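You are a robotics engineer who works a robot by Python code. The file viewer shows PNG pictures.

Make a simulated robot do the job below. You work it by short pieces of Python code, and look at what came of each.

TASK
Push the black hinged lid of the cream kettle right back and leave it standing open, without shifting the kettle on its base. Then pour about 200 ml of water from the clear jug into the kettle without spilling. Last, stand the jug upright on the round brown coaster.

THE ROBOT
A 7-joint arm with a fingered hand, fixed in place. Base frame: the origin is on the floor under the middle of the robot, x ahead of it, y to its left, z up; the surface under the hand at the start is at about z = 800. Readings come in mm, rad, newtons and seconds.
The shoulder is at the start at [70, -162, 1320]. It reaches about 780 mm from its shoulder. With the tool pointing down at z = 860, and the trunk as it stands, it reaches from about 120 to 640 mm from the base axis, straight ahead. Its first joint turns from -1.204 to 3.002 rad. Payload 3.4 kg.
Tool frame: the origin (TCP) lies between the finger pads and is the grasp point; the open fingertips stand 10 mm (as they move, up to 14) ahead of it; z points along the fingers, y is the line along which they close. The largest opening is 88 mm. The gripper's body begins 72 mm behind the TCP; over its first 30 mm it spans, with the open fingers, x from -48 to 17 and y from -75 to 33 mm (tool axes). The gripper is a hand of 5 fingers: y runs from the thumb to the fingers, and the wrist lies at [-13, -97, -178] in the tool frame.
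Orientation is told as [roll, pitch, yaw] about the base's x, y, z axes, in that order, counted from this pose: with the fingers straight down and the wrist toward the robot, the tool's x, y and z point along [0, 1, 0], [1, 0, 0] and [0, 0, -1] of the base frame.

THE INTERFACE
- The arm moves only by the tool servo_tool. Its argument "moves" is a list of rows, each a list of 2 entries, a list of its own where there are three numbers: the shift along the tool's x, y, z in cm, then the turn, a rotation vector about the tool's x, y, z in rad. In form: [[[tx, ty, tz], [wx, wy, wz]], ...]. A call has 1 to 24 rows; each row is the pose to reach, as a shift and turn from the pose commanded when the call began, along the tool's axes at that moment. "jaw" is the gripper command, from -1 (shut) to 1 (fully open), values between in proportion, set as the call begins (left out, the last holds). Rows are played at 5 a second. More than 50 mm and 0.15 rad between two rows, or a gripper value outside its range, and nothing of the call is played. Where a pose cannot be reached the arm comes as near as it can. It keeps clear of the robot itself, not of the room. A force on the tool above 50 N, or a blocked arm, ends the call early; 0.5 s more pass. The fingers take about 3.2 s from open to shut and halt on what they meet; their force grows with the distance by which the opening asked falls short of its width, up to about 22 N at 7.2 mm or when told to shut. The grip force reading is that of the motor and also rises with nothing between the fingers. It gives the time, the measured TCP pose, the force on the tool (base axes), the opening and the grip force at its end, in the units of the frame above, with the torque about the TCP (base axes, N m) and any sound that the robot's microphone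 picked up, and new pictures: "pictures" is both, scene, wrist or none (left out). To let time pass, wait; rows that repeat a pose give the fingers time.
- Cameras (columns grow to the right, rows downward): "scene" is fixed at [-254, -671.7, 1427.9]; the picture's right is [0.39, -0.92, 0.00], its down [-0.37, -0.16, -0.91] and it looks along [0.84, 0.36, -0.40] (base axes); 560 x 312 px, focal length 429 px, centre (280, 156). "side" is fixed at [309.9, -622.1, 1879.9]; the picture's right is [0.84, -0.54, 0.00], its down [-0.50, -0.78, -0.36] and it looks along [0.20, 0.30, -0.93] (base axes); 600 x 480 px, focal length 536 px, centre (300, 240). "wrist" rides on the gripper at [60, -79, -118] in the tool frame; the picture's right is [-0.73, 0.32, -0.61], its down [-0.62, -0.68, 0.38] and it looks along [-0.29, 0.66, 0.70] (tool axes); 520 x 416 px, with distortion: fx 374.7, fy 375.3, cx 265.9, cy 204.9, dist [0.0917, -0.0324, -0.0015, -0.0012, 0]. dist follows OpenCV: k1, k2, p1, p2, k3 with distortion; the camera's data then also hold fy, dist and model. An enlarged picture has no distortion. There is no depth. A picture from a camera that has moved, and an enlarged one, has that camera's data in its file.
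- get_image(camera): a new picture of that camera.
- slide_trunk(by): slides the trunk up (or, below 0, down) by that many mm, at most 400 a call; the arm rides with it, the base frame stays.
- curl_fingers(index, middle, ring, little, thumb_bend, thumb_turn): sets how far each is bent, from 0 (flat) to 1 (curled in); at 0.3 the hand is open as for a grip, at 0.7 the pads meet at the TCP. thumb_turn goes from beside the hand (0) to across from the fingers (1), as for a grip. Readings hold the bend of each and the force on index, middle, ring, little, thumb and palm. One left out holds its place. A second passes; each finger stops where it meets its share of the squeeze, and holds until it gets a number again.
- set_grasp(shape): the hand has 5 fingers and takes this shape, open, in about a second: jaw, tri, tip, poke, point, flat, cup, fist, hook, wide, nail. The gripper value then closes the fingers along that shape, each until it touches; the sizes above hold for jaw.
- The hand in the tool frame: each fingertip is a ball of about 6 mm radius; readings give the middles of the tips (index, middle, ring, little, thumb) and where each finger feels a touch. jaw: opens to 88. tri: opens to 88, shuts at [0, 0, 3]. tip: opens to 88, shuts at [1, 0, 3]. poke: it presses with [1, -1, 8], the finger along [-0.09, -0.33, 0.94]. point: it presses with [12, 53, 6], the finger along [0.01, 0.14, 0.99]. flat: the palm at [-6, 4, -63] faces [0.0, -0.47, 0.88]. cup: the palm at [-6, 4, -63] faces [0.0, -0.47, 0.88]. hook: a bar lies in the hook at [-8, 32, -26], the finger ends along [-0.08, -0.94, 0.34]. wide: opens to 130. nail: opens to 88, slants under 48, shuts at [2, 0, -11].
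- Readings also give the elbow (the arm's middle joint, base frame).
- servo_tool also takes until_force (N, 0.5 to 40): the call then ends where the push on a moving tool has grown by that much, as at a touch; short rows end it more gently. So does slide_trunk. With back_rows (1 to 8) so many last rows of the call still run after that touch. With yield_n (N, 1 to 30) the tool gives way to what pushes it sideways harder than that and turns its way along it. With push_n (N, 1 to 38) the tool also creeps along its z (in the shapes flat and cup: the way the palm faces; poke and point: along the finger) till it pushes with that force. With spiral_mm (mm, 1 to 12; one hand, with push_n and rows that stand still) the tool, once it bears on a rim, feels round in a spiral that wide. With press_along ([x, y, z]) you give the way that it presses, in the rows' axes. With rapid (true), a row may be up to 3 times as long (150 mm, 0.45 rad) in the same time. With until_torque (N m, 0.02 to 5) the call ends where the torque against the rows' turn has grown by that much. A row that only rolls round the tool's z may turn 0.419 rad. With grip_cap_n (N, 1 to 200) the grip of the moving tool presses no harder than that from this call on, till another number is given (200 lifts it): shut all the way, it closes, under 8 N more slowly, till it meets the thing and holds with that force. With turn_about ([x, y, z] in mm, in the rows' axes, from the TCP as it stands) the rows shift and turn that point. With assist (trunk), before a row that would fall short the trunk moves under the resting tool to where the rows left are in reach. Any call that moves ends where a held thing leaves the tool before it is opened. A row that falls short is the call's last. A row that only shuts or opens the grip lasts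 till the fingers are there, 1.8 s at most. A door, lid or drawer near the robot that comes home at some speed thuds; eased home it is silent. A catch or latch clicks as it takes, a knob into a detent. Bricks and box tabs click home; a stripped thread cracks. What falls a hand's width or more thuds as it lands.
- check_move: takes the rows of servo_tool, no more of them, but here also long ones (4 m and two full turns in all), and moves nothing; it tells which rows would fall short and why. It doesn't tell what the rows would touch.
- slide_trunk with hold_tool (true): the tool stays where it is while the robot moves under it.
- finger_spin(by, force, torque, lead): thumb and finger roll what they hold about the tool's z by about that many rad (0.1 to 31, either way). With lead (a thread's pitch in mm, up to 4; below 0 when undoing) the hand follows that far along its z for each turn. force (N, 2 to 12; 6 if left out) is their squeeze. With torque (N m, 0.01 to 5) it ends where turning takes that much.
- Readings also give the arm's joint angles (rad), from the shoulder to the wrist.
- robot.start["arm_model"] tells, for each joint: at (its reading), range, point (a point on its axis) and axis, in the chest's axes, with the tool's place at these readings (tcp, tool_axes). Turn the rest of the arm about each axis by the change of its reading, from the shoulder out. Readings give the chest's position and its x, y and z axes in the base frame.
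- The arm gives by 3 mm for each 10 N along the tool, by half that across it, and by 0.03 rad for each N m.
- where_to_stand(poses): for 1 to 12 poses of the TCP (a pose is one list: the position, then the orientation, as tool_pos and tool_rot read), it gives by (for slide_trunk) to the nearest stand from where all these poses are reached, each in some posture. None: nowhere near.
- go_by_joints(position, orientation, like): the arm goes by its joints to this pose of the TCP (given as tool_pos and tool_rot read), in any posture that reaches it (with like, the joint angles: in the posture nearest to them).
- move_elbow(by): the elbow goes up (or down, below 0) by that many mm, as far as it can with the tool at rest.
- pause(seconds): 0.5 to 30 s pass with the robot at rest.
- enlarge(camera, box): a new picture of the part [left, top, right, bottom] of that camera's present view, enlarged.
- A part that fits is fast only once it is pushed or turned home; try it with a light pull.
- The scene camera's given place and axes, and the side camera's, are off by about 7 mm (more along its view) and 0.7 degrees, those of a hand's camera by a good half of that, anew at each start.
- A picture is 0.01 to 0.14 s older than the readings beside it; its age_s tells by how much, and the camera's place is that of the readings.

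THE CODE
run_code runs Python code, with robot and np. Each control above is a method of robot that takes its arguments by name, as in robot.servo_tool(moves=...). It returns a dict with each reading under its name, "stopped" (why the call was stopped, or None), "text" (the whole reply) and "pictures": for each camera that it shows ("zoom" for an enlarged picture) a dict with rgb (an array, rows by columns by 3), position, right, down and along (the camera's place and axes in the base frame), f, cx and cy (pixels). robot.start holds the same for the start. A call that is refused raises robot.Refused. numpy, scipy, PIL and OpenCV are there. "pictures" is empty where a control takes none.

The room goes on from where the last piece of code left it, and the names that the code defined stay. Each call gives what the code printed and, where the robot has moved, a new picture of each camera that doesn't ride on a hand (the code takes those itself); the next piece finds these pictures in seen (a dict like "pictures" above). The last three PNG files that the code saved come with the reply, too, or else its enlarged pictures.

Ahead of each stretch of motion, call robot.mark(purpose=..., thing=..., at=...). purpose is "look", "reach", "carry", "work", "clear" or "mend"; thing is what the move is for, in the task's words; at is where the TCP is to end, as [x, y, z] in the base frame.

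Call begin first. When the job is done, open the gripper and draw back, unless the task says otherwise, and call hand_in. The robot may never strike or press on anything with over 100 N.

Request:
begin()

```text
The code runs in /workdir/runs/start0.
clock: 0.0
tool_pos: [264.7, -371.6, 1247.6]
tool_rot: [0.002, -0.001, 0.004]
force: [0.0, -0.5, 0.0]
wrist_torque: [-0.04, 0.0, 0.01]
opening: 87.6
grip_force: 0.0
shape: jaw
bend: [0.3, 0.3, 0.3, 0.3, 0.3, 0.97]
finger forces: [0.1, 0.0, 0.0, 0.0, 0.0, 0.1]
fingertips: [[4.6, 49.0, 2.2], [-9.0, 50.5, 2.6], [-23.2, 49.9, 0.5], [-36.1, 48.3, -16.0], [0.5, -50.3, 1.1]]
joint angles: [1.168, 2.278, -0.925, 2.402, 1.831, -0.965, 0.258]
elbow: [-92.8, -413.4, 1410.1]
trunk travel left (down, up): [-806.0, 134.0]
chest position: [-1.1, -2.3, 1319.8]
chest axes: [[1.0, 0.0004, 0.0008], [-0.0004, 1.0, 0.0023], [-0.0008, -0.0023, 1.0]]
at 0 s; pictures: scene, side
```

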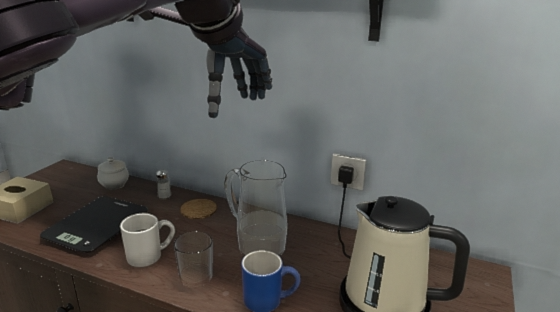

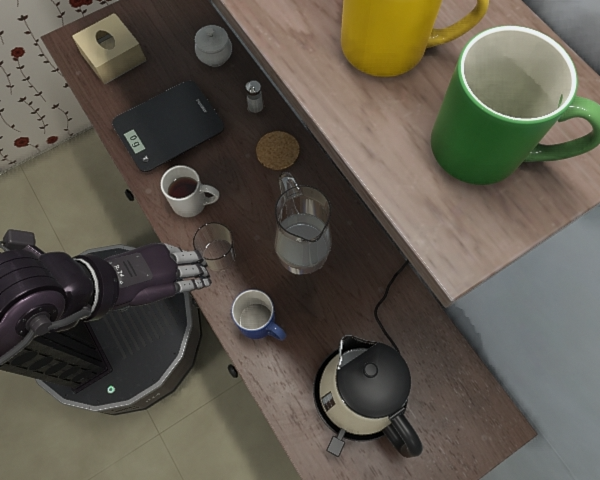

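```python
import json
from PIL import Image
print(robot.start.keys())
print(robot.start['arm_model'])
for k,v in robot.start['pictures'].items():
    print(k,{a:b for a,b in v.items() if a!='rgb'})
def save(p,name,s=1):
    im=Image.fromarray(p['rgb'] if isinstance(p,dict) else p)
    if s!=1: im=im.resize((int(im.width*s),int(im.height*s)),Image.LANCZOS)
    im.save(name)
Z={}
def zoom(cam,box,name):
    r=robot.enlarge(camera=cam,box=box)
    p=r['pictures']['zoom']; Z[name]=p
    save(p,name+'.png')
    print(name,p['rgb'].shape,{a:b for a,b in p.items() if a!='rgb'})
    return p
zoom('scene',[320,170,490,312],'sk')
zoom('side',[295,320,455,470],'dk')
zoom('scene',[170,140,320,290],'sj')
```

```text
dict_keys(['stopped', 'text', 'clock', 'tool_pos', 'tool_rot', 'force', 'wrist_torque', 'opening', 'grip_force', 'shape', 'bend', 'finger forces', 'fingertips', 'joint angles', 'elbow', 'trunk travel left (down, up)', 'chest position', 'chest axes', 'pictures', 'arm_model'])
{'at': [1.16797, 2.278, -0.92555, 2.40192, 1.83155, -0.96569, 0.25901], 'range': [[-1.15192, 2.96706], [-0.40143, 2.56563], [-2.56563, 2.56563], [0.03491, 2.51327], [-2.86234, 2.86234], [-1.41372, 1.41372], [-3.00197, 3.00197]], 'point': [[71.0, -92.1, 0.2], [71.0, -158.6, 0.3], [15.6, -229.0, 24.1], [-90.9, -408.1, 88.7], [-4.0, -415.9, 102.2], [169.4, -378.3, 106.3], [202.5, -378.4, 62.3]], 'axis': [[0.0, -1.0, 0.0023], [-0.3927, -0.0021, -0.9196], [-0.5975, -0.7596, 0.2569], [-0.1067, 0.3928, 0.9134], [0.977, 0.2118, 0.023], [0.2057, -0.9659, 0.1571], [0.6014, -0.0019, -0.7989]], 'slides': [False, False, False, False, False, False, False], 'tcp': [266.2, -366.2, -71.6], 'tool_axes': [[-0.0011, 1.0, -0.0032], [1.0, 0.0011, -0.0005], [-0.0005, -0.0032, -1.0]]}
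scene {'position': array([-254. , -671.7, 1427.9]), 'right': array([ 0.3907, -0.9205,  0.    ]), 'down': array([-0.3717, -0.1578, -0.9148]), 'along': array([ 0.8421,  0.3574, -0.4038]), 'f': 428.6, 'cx': 280.0, 'cy': 156.0, 'age_s': 0.046}
wrist {'position': array([ 185.4, -312.2, 1364.1]), 'right': array([ 0.3233, -0.7265,  0.6064]), 'down': array([-0.6811, -0.6236, -0.3838]), 'along': array([ 0.657 , -0.289 , -0.6964]), 'f': 374.7, 'cx': 265.9, 'cy': 204.9, 'fy': 375.3, 'dist': array([ 0.0917, -0.0324, -0.0015, -0.0012,  0.    ]), 'model': 'radial', 'age_s': 0.027}
side {'position': array([ 309.9, -622.1, 1879.9]), 'right': array([ 0.8407, -0.5414,  0.    ]), 'down': array([-0.5046, -0.7836, -0.3623]), 'along': array([ 0.1962,  0.3046, -0.9321]), 'f': 535.8, 'cx': 300.0, 'cy': 240.0, 'age_s': 0.029}
sk (312, 560, 3) {'position': array([-254. , -671.7, 1427.9]), 'right': array([ 0.3907, -0.9205,  0.    ]), 'down': array([-0.3717, -0.1578, -0.9148]), 'along': array([ 0.8421,  0.3574, -0.4038]), 'f': 941.7, 'cx': 5.4, 'cy': -30.8, 'age_s': 0.046}
dk (480, 600, 3) {'position': array([ 309.9, -622.1, 1879.9]), 'right': array([ 0.8407, -0.5414,  0.    ]), 'down': array([-0.5046, -0.7836, -0.3623]), 'along': array([ 0.1962,  0.3046, -0.9321]), 'f': 1714.6, 'cx': 60.0, 'cy': -256.0, 'age_s': 0.029}
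sj (312, 560, 3) {'position': array([-254. , -671.7, 1427.9]), 'right': array([ 0.3907, -0.9205,  0.    ]), 'down': array([-0.3717, -0.1578, -0.9148]), 'along': array([ 0.8421,  0.3574, -0.4038]), 'f': 891.5, 'cx': 352.8, 'cy': 33.3, 'age_s': 0.046}
at 0 s; pictures: sk.png, dk.png, sj.png
```

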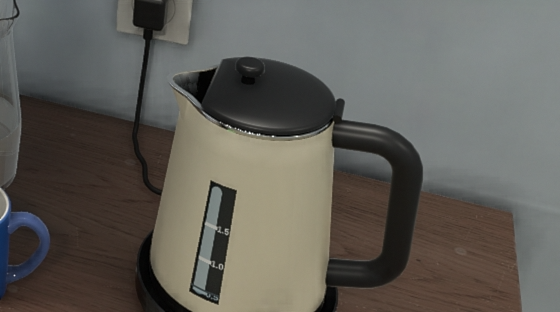

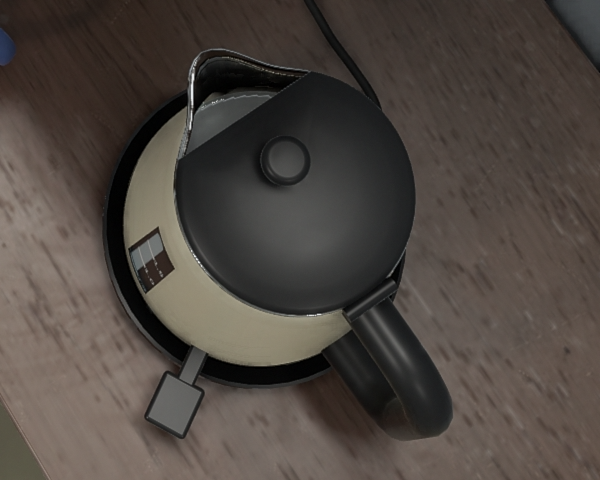

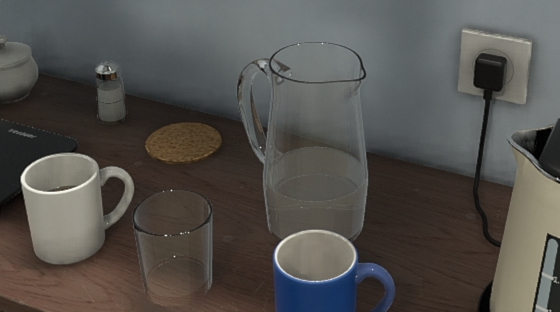

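```python
zoom('side',[250,165,355,285],'dj')
zoom('scene',[210,150,310,265],'sj2')
r=robot.get_image(camera='wrist'); W0=r['pictures']['wrist']; save(W0,'w0.png',2)
save(Z['dj'],'dj.png',2);save(Z['sj2'],'sj2.png',2)
```

```text
dj (480, 600, 3) {'position': array([ 309.9, -622.1, 1879.9]), 'right': array([ 0.8407, -0.5414,  0.    ]), 'down': array([-0.5046, -0.7836, -0.3623]), 'along': array([ 0.1962,  0.3046, -0.9321]), 'f': 2143.2, 'cx': 290.0, 'cy': 300.0, 'age_s': 0.029}
sj2 (312, 560, 3) {'position': array([-254. , -671.7, 1427.9]), 'right': array([ 0.3907, -0.9205,  0.    ]), 'down': array([-0.3717, -0.1578, -0.9148]), 'along': array([ 0.8421,  0.3574, -0.4038]), 'f': 1162.8, 'cx': 334.3, 'cy': 16.3, 'age_s': 0.046}
at 0 s; pictures: w0.png, dj.png, sj2.png
```

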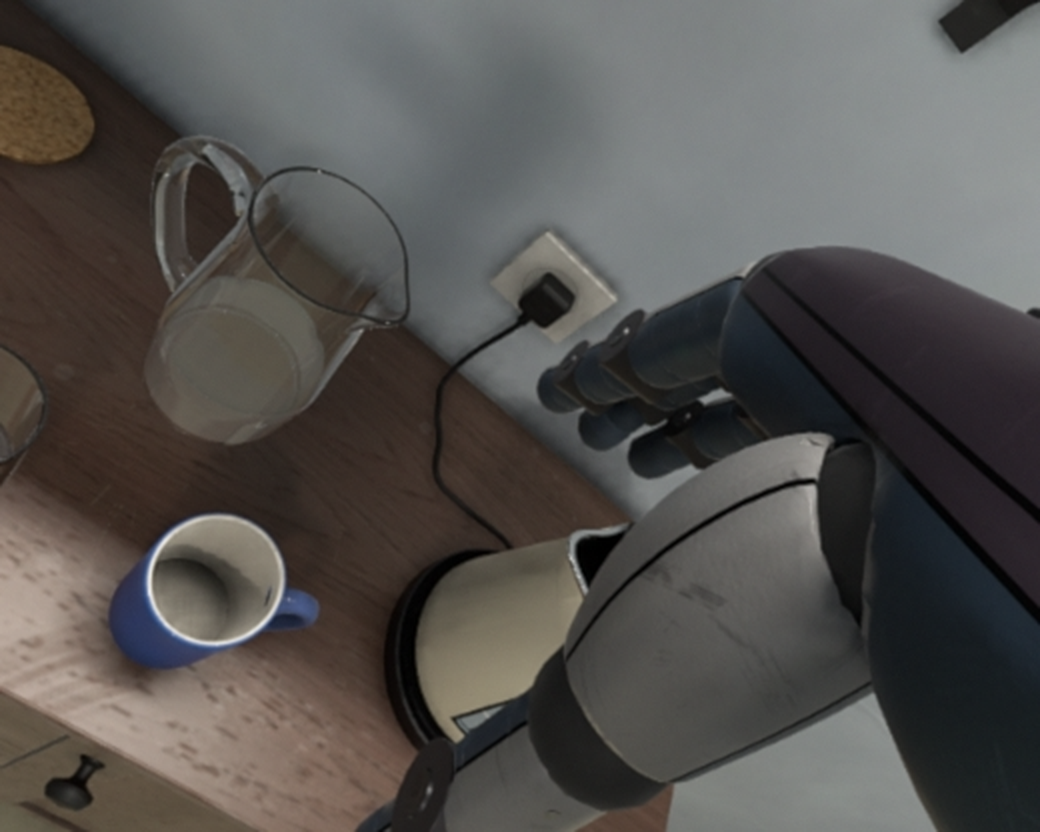

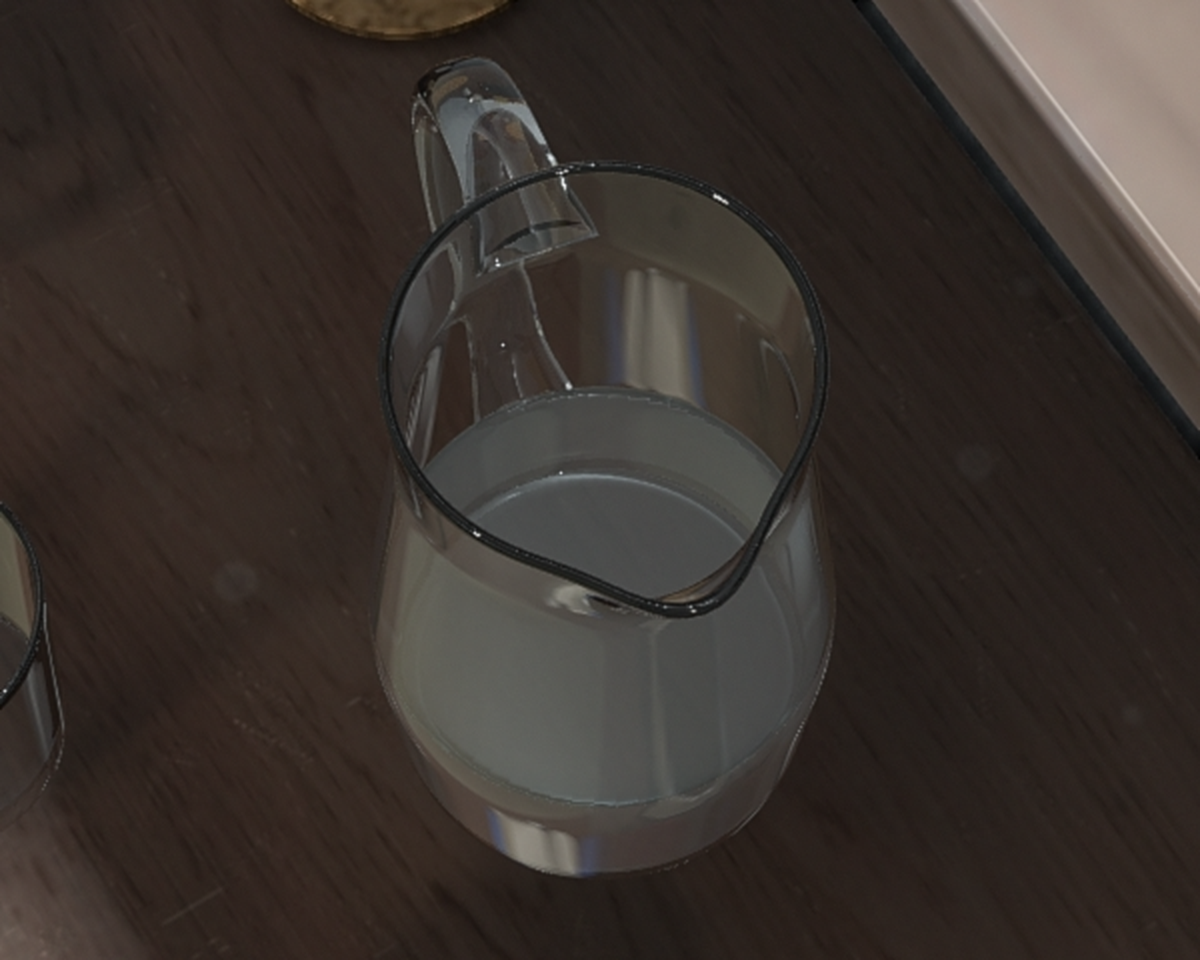

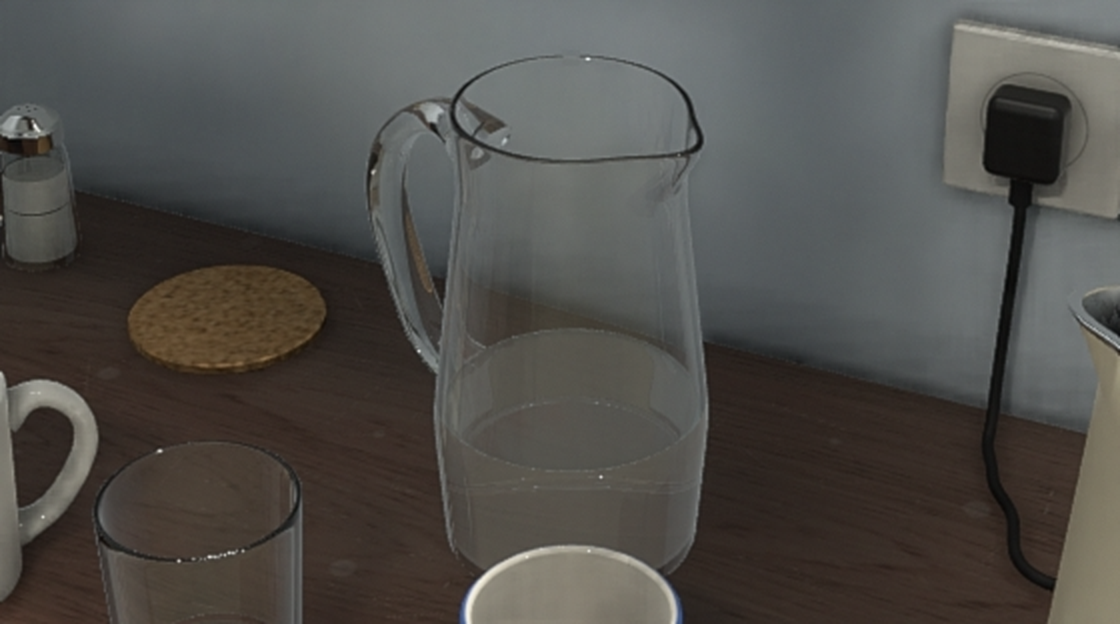

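```python
import cv2
from scipy.spatial.transform import Rotation as Ro
from scipy.optimize import least_squares
def ray(p,u,v):
    if 'dist' in p and p.get('dist') is not None:
        K=np.array([[p['f'],0,p['cx']],[0,p['fy'],p['cy']],[0,0,1]])
        x,y=cv2.undistortPoints(np.array([[[u,v]]],float),K,np.array(p['dist'])).ravel()
    else:
        x=(u-p['cx'])/p['f'];y=(v-p['cy'])/p['f']
    d=p['right']*x+p['down']*y+p['along']
    return np.array(p['position'],float),d/np.linalg.norm(d)
def proj(p,X):
    X=np.atleast_2d(np.array(X,float))-p['position']
    c=np.stack([X@p['right'],X@p['down'],X@p['along']],1)
    if 'dist' in p and p.get('dist') is not None:
        K=np.array([[p['f'],0,p['cx']],[0,p['fy'],p['cy']],[0,0,1]])
        return cv2.projectPoints(c,np.zeros(3),np.zeros(3),K,np.array(p['dist']))[0].reshape(-1,2)
    return np.stack([p['cx']+p['f']*c[:,0]/c[:,2],p['cy']+p['f']*c[:,1]/c[:,2]],1)
def tri(*obs):
    A=np.zeros((3,3));b=np.zeros(3);rs=[]
    for p,u,v in obs:
        o,d=ray(p,u,v);M=np.eye(3)-np.outer(d,d);A+=M;b+=M@o;rs.append((o,M))
    X=np.linalg.solve(A,b)
    return X.round(1),[round(float(np.linalg.norm(M@(X-o))),1) for o,M in rs]
def onz(p,u,v,z):
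    o,d=ray(p,u,v);return (o+d*(z-o[2])/d[2]).round(1)
S0=robot.start['pictures']['scene'];D0=robot.start['pictures']['side']
print('knob top',tri((Z['sk'],250,64),(Z['dk'],286,158)))
print('jug spout',tri((Z['sj2'],700/2,147/2),(Z['dj'],690/2,610/2),(W0,403/2,322/2)))
print('coaster',tri((Z['sj2'],227/2,317/2),(D0,277.5,150)))
print('kettle spout',tri((Z['sk'],171,80),(Z['dk'],200,53),(W0,572/2,535/2)))
print('blue rim c',tri((Z['sj'],315,255),(D0,252.5,309.5),(W0,217/2,579/2)))
zoom('scene',[350,185,450,241],'sk2')
zoom('side',[325,330,425,410],'dk2')
save(Z['sk2'],'sk2.png',2);save(Z['dk2'],'dk2.png',2)
save(D0,'d0.png',2)
```

```text
knob top (array([ 463.6, -588.1, 1035.1]), [2.5, 2.5])
jug spout (array([ 510.5, -356.2, 1010.6]), [4.8, 3.3, 4.8])
coaster (array([611.4, -58. , 810.2]), [0.6, 0.6])
kettle spout (array([ 461.3, -522.5, 1006.8]), [3.3, 4.7, 1.7])
blue rim c (array([ 362.1, -370.3,  894.3]), [2.4, 4.5, 6.4])
sk2 (312, 560, 3) {'position': array([-254. , -671.7, 1427.9]), 'right': array([ 0.3907, -0.9205,  0.    ]), 'down': array([-0.3717, -0.1578, -0.9148]), 'along': array([ 0.8421,  0.3574, -0.4038]), 'f': 2388.0, 'cx': -388.6, 'cy': -161.6, 'age_s': 0.046}
dk2 (480, 600, 3) {'position': array([ 309.9, -622.1, 1879.9]), 'right': array([ 0.8407, -0.5414,  0.    ]), 'down': array([-0.5046, -0.7836, -0.3623]), 'along': array([ 0.1962,  0.3046, -0.9321]), 'f': 3214.8, 'cx': -150.0, 'cy': -540.0, 'age_s': 0.029}
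at 0 s; pictures: sk2.png, dk2.png, d0.png
```

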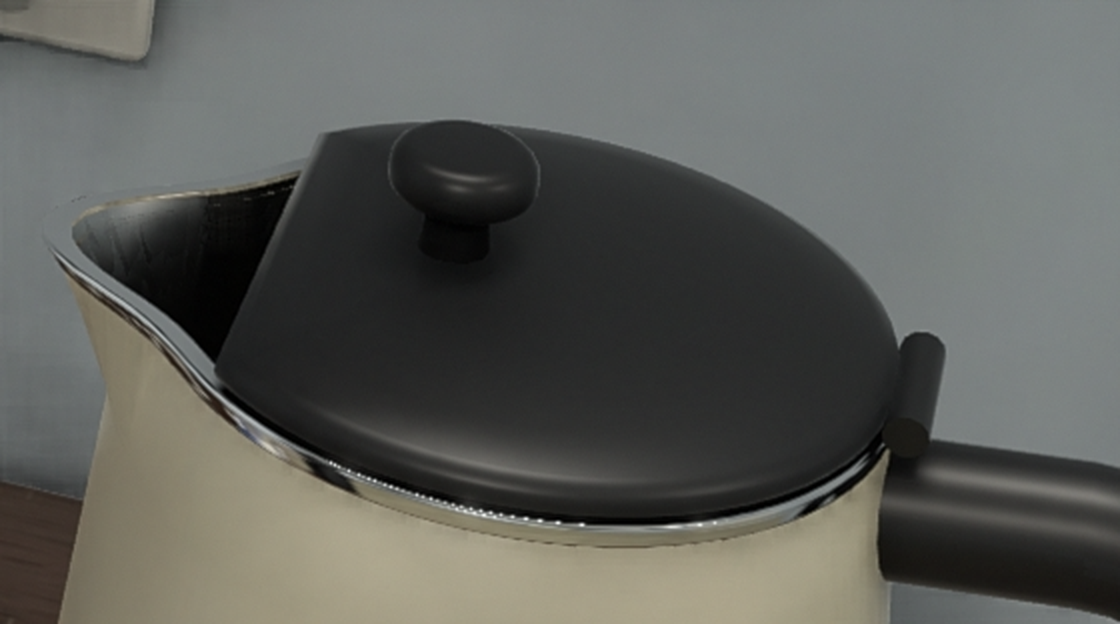

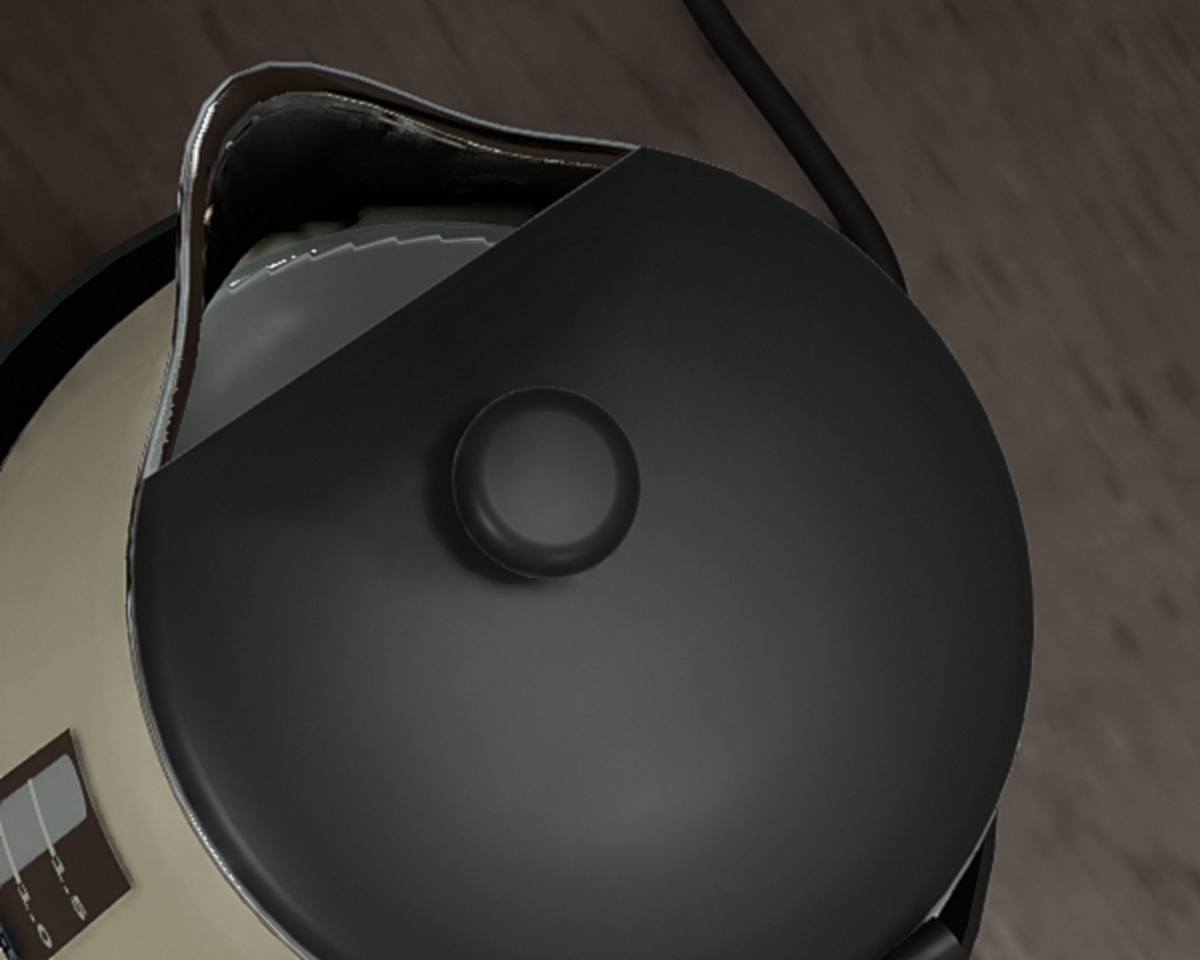

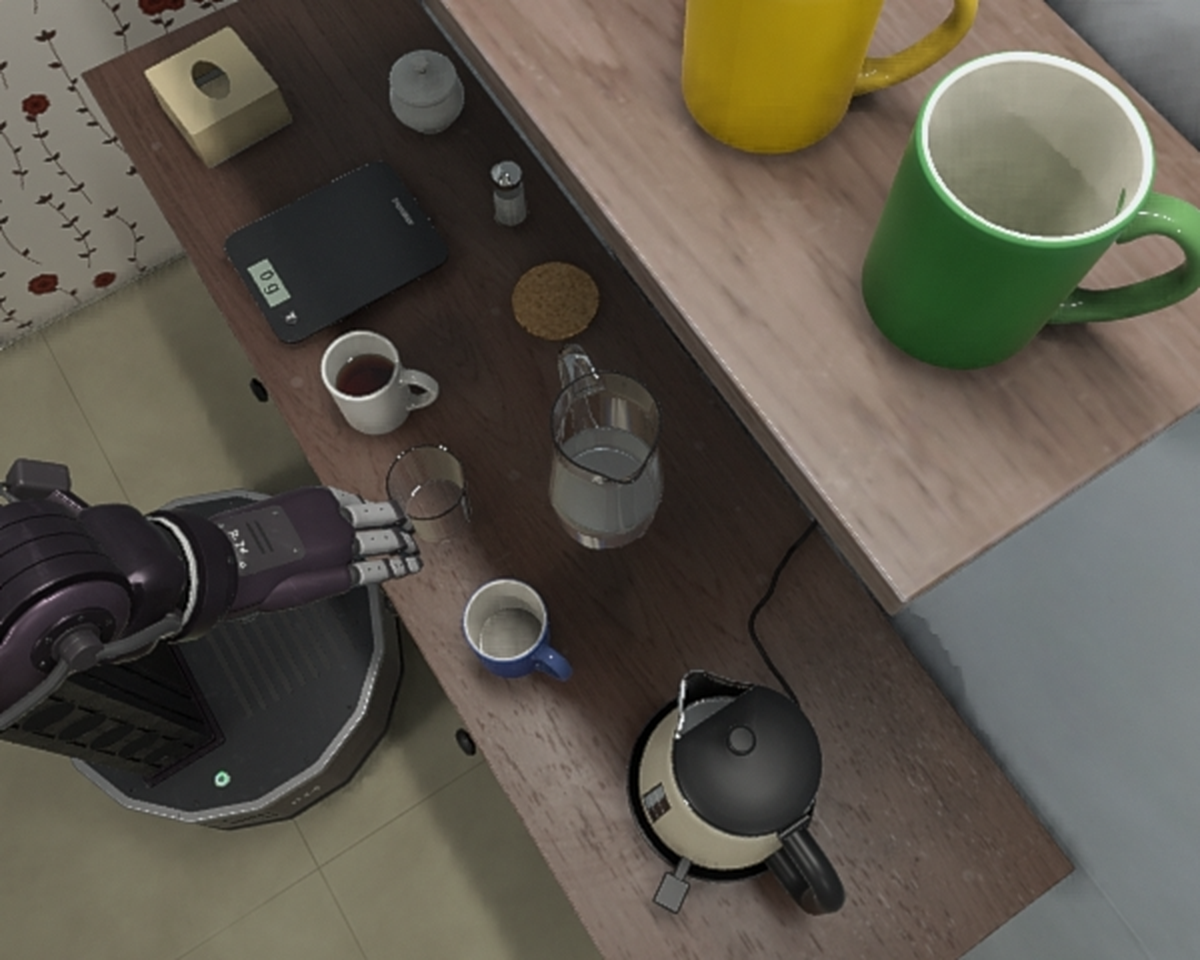

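```python
zoom('scene',[195,60,295,125],'sh')
zoom('side',[130,230,230,310],'dh')
zoom('scene',[330,250,430,312],'sg')
for n in ['sh','dh','sg']: save(Z[n],n+'.png',2)
```

```text
sh (312, 560, 3) {'position': array([-254. , -671.7, 1427.9]), 'right': array([ 0.3907, -0.9205,  0.    ]), 'down': array([-0.3717, -0.1578, -0.9148]), 'along': array([ 0.8421,  0.3574, -0.4038]), 'f': 2057.3, 'cx': 448.0, 'cy': 460.8, 'age_s': 0.046}
dh (480, 600, 3) {'position': array([ 309.9, -622.1, 1879.9]), 'right': array([ 0.8407, -0.5414,  0.    ]), 'down': array([-0.5046, -0.7836, -0.3623]), 'along': array([ 0.1962,  0.3046, -0.9321]), 'f': 3214.8, 'cx': 1020.0, 'cy': 60.0, 'age_s': 0.029}
sg (312, 560, 3) {'position': array([-254. , -671.7, 1427.9]), 'right': array([ 0.3907, -0.9205,  0.    ]), 'down': array([-0.3717, -0.1578, -0.9148]), 'along': array([ 0.8421,  0.3574, -0.4038]), 'f': 2156.9, 'cx': -223.2, 'cy': -473.0, 'age_s': 0.046}
at 0 s; pictures: sh.png, dh.png, sg.png
```

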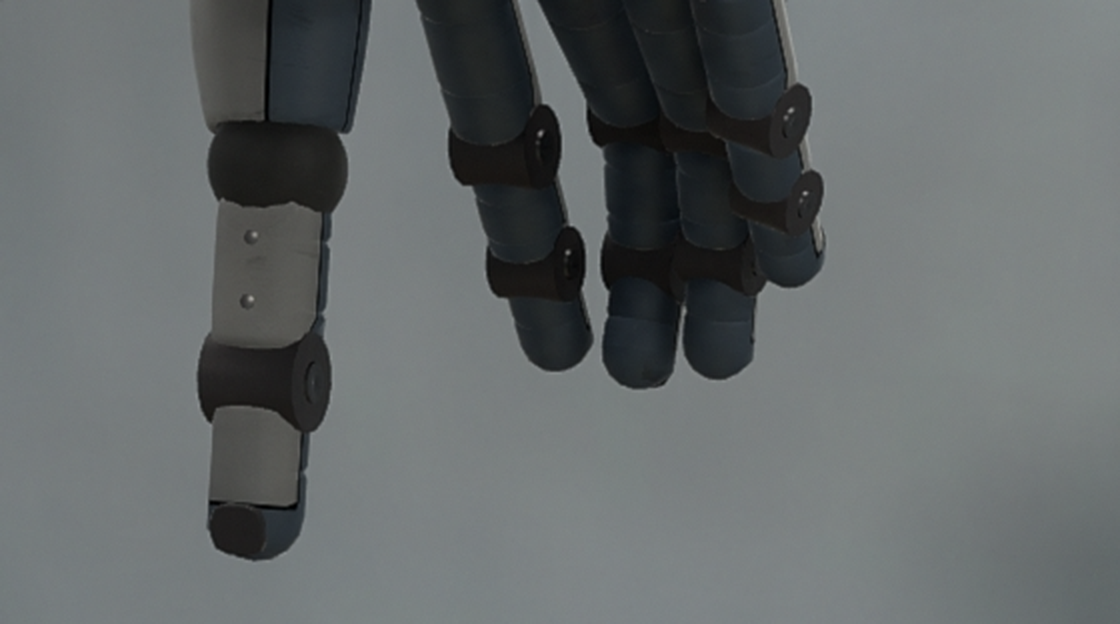

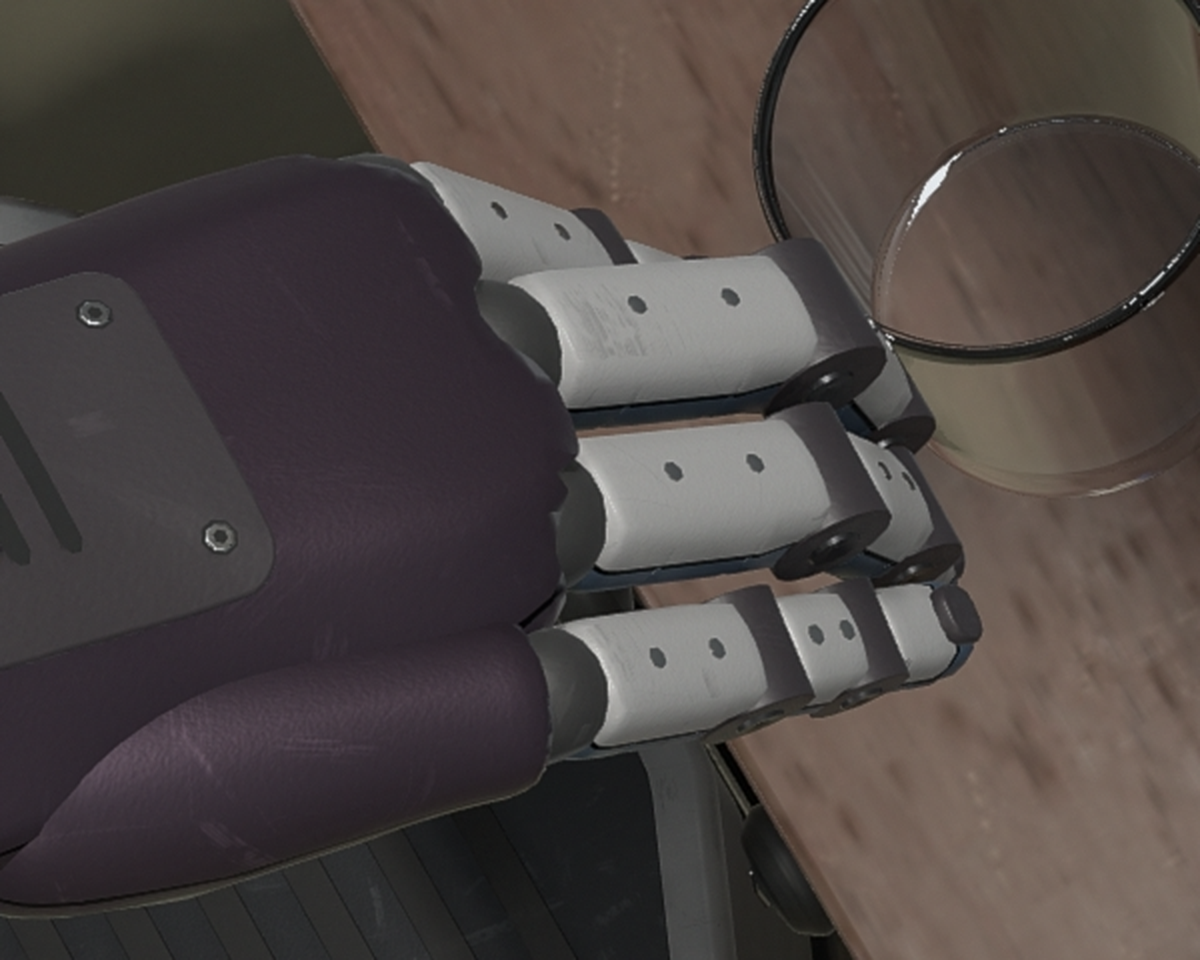

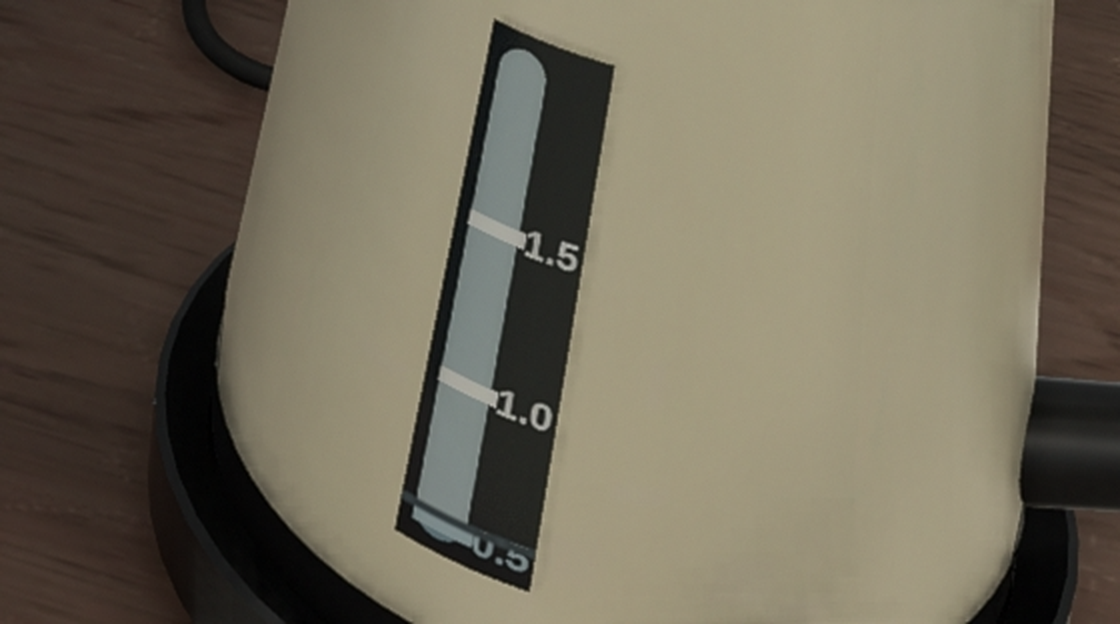

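```python
R0=np.array([[0,1,0],[1,0,0],[0,0,-1.]]).T
def rotm(rpy): return Ro.from_euler('xyz',rpy).as_matrix()@R0
def rpy_of(R): return Ro.from_matrix(R@R0.T).as_euler('xyz')
st=robot.start
Rt=rotm(st['tool_rot']);pt=np.array(st['tool_pos'])
tips0=np.array(st['fingertips'])@Rt.T+pt
print(tips0)
print(proj(Z['sh'],tips0)*2);print(proj(Z['dh'],tips0)*2)
zoom('wrist',[60,60,260,230],'wj')
zoom('wrist',[230,100,390,250],'wh')
zoom('wrist',[40,230,330,410],'wb')
print(proj(Z['wh'],tips0)*2)
for n in ['wj','wh','wb']: save(Z[n],n+'.png',2)
```

```text
[[ 313.68335676 -366.7996379  1245.45820548]
 [ 315.23816776 -380.39270021 1245.03250651]
 [ 314.69291781 -394.59916646 1247.1035013 ]
 [ 313.12818914 -407.53850305 1263.57606008]
 [ 214.39951775 -371.29899999 1246.45070276]]
[[529.39140724 347.2551089 ]
 [609.63510333 356.55153854]
 [688.14546383 354.4955592 ]
 [756.87722215 263.08573635]
 [226.90337779 524.37557134]]
[[ 743.85829485  387.75187313]
 [ 820.78243504  485.81594927]
 [ 879.48156612  593.15134692]
 [ 901.08272768  657.43435635]
 [-103.58978891  925.17521975]]
wj (417, 520, 3) {'position': array([ 185.4, -312.2, 1364.1]), 'right': array([ 0.3233, -0.7265,  0.6064]), 'down': array([-0.6811, -0.6236, -0.3838]), 'along': array([ 0.657 , -0.289 , -0.6964]), 'f': 932.6, 'cx': 516.9, 'cy': 354.8, 'age_s': 0.027}
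wh (417, 520, 3) {'position': array([ 185.4, -312.2, 1364.1]), 'right': array([ 0.3233, -0.7265,  0.6064]), 'down': array([-0.6811, -0.6236, -0.3838]), 'along': array([ 0.657 , -0.289 , -0.6964]), 'f': 1051.4, 'cx': 137.5, 'cy': 291.0, 'age_s': 0.027}
wb (417, 520, 3) {'position': array([ 185.4, -312.2, 1364.1]), 'right': array([ 0.3233, -0.7265,  0.6064]), 'down': array([-0.6811, -0.6236, -0.3838]), 'along': array([ 0.657 , -0.289 , -0.6964]), 'f': 687.7, 'cx': 402.5, 'cy': 37.5, 'age_s': 0.027}
[[ 380.8545978   492.32382679]
 [ 491.13368443  579.65356209]
 [ 614.53298561  672.92729851]
 [ 849.7309138   709.90611101]
 [ -63.96722775 1690.83503753]]
at 0 s; pictures: wj.png, wh.png, wb.png
```

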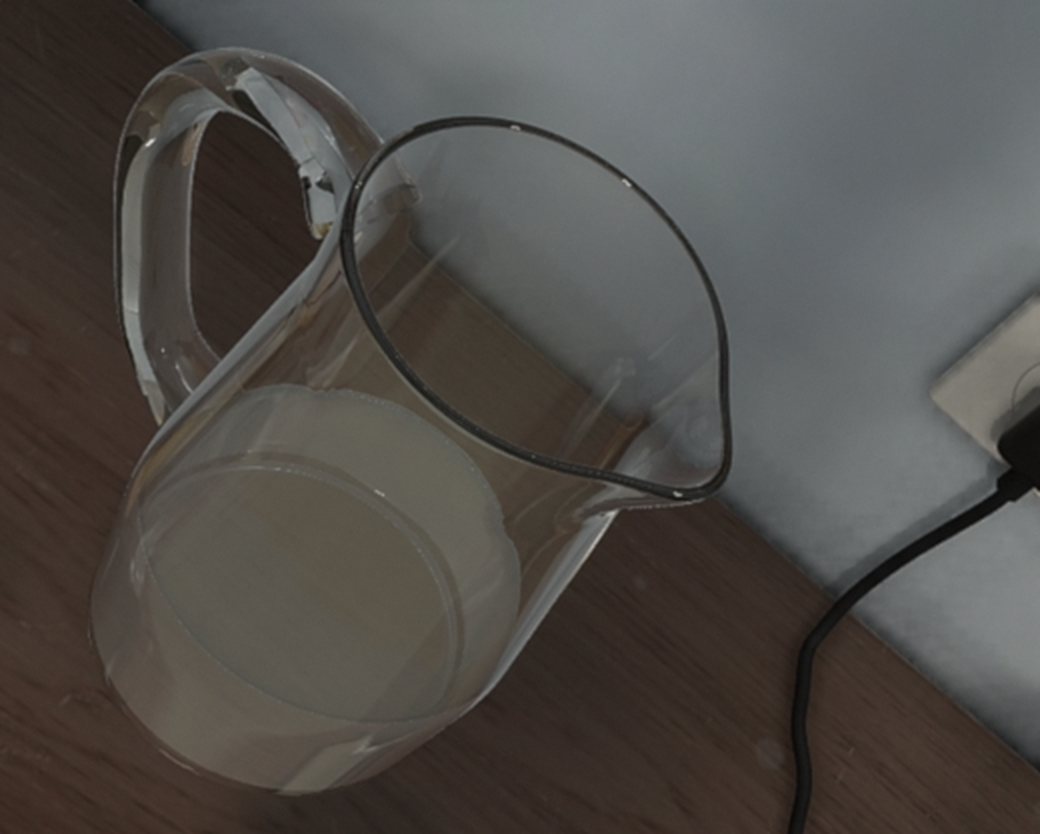

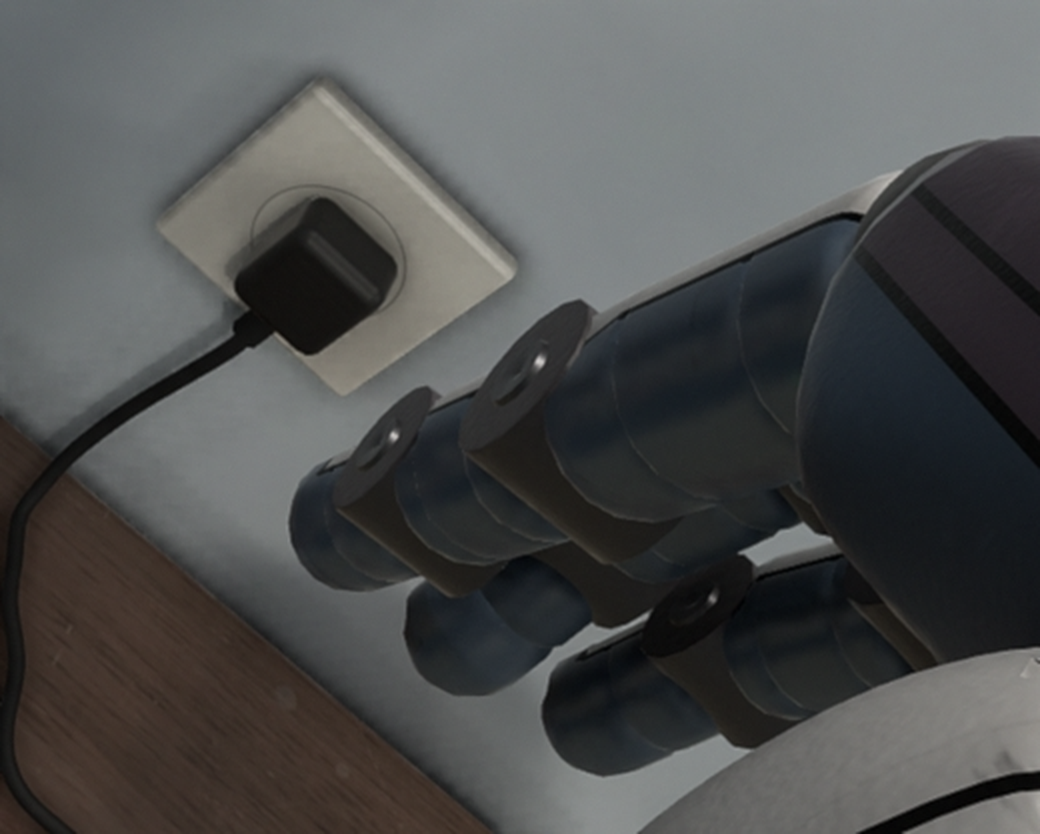

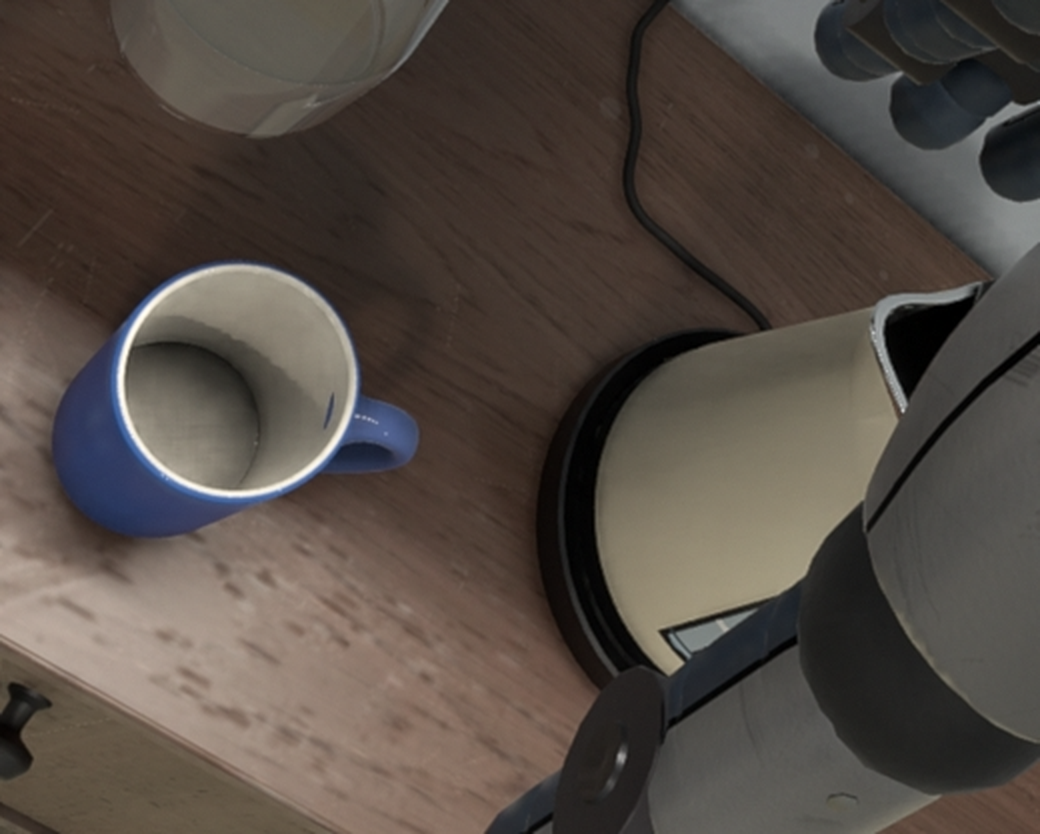

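```python
for n,l in [('sj2',[(834,441),(993,437),(343,568),(106,373)]),('wb',[(609,107),(812,151),(882,275)]),('wh',[(285,697),(343,771)]),('wj',[(768,753),(640,581)]),('dj',[(974,461),(1131,713),(234,580)])]:
    for u,v in l: print(n,u,v,onz(Z[n],u/2,v/2,800))
zoom('side',[225,110,325,190],'dc')
zoom('side',[205,270,305,350],'db')
zoom('side',[345,385,445,465],'dhg')
for n in ['dc','db','dhg']: save(Z[n],n+'.png',2)
```

```text
sj2 834 441 [ 641.1 -377.8  800. ]
sj2 993 437 [ 674.1 -446.9  800. ]
sj2 343 568 [ 463.2 -211.9  800. ]
sj2 106 373 [555.5 -21.3 800. ]
wb 609 107 [ 609.4 -454.7  800. ]
wb 812 151 [ 675.7 -570.5  800. ]
wb 882 275 [ 637.8 -642.3  800. ]
wh 285 697 [ 675.9 -570.   800. ]
wh 343 771 [ 666.2 -604.5  800. ]
wj 768 753 [ 609.4 -454.7  800. ]
wj 640 581 [ 634.8 -377.7  800. ]
dj 974 461 [ 650.  -293.3  800. ]
dj 1131 713 [ 643.6 -376.3  800. ]
dj 234 580 [ 461.6 -213.6  800. ]
dc (480, 600, 3) {'position': array([ 309.9, -622.1, 1879.9]), 'right': array([ 0.8407, -0.5414,  0.    ]), 'down': array([-0.5046, -0.7836, -0.3623]), 'along': array([ 0.1962,  0.3046, -0.9321]), 'f': 3214.8, 'cx': 450.0, 'cy': 780.0, 'age_s': 0.029}
db (480, 600, 3) {'position': array([ 309.9, -622.1, 1879.9]), 'right': array([ 0.8407, -0.5414,  0.    ]), 'down': array([-0.5046, -0.7836, -0.3623]), 'along': array([ 0.1962,  0.3046, -0.9321]), 'f': 3214.8, 'cx': 570.0, 'cy': -180.0, 'age_s': 0.029}
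dhg (480, 600, 3) {'position': array([ 309.9, -622.1, 1879.9]), 'right': array([ 0.8407, -0.5414,  0.    ]), 'down': array([-0.5046, -0.7836, -0.3623]), 'along': array([ 0.1962,  0.3046, -0.9321]), 'f': 3214.8, 'cx': -270.0, 'cy': -870.0, 'age_s': 0.029}
at 0 s; pictures: dc.png, db.png, dhg.png
```

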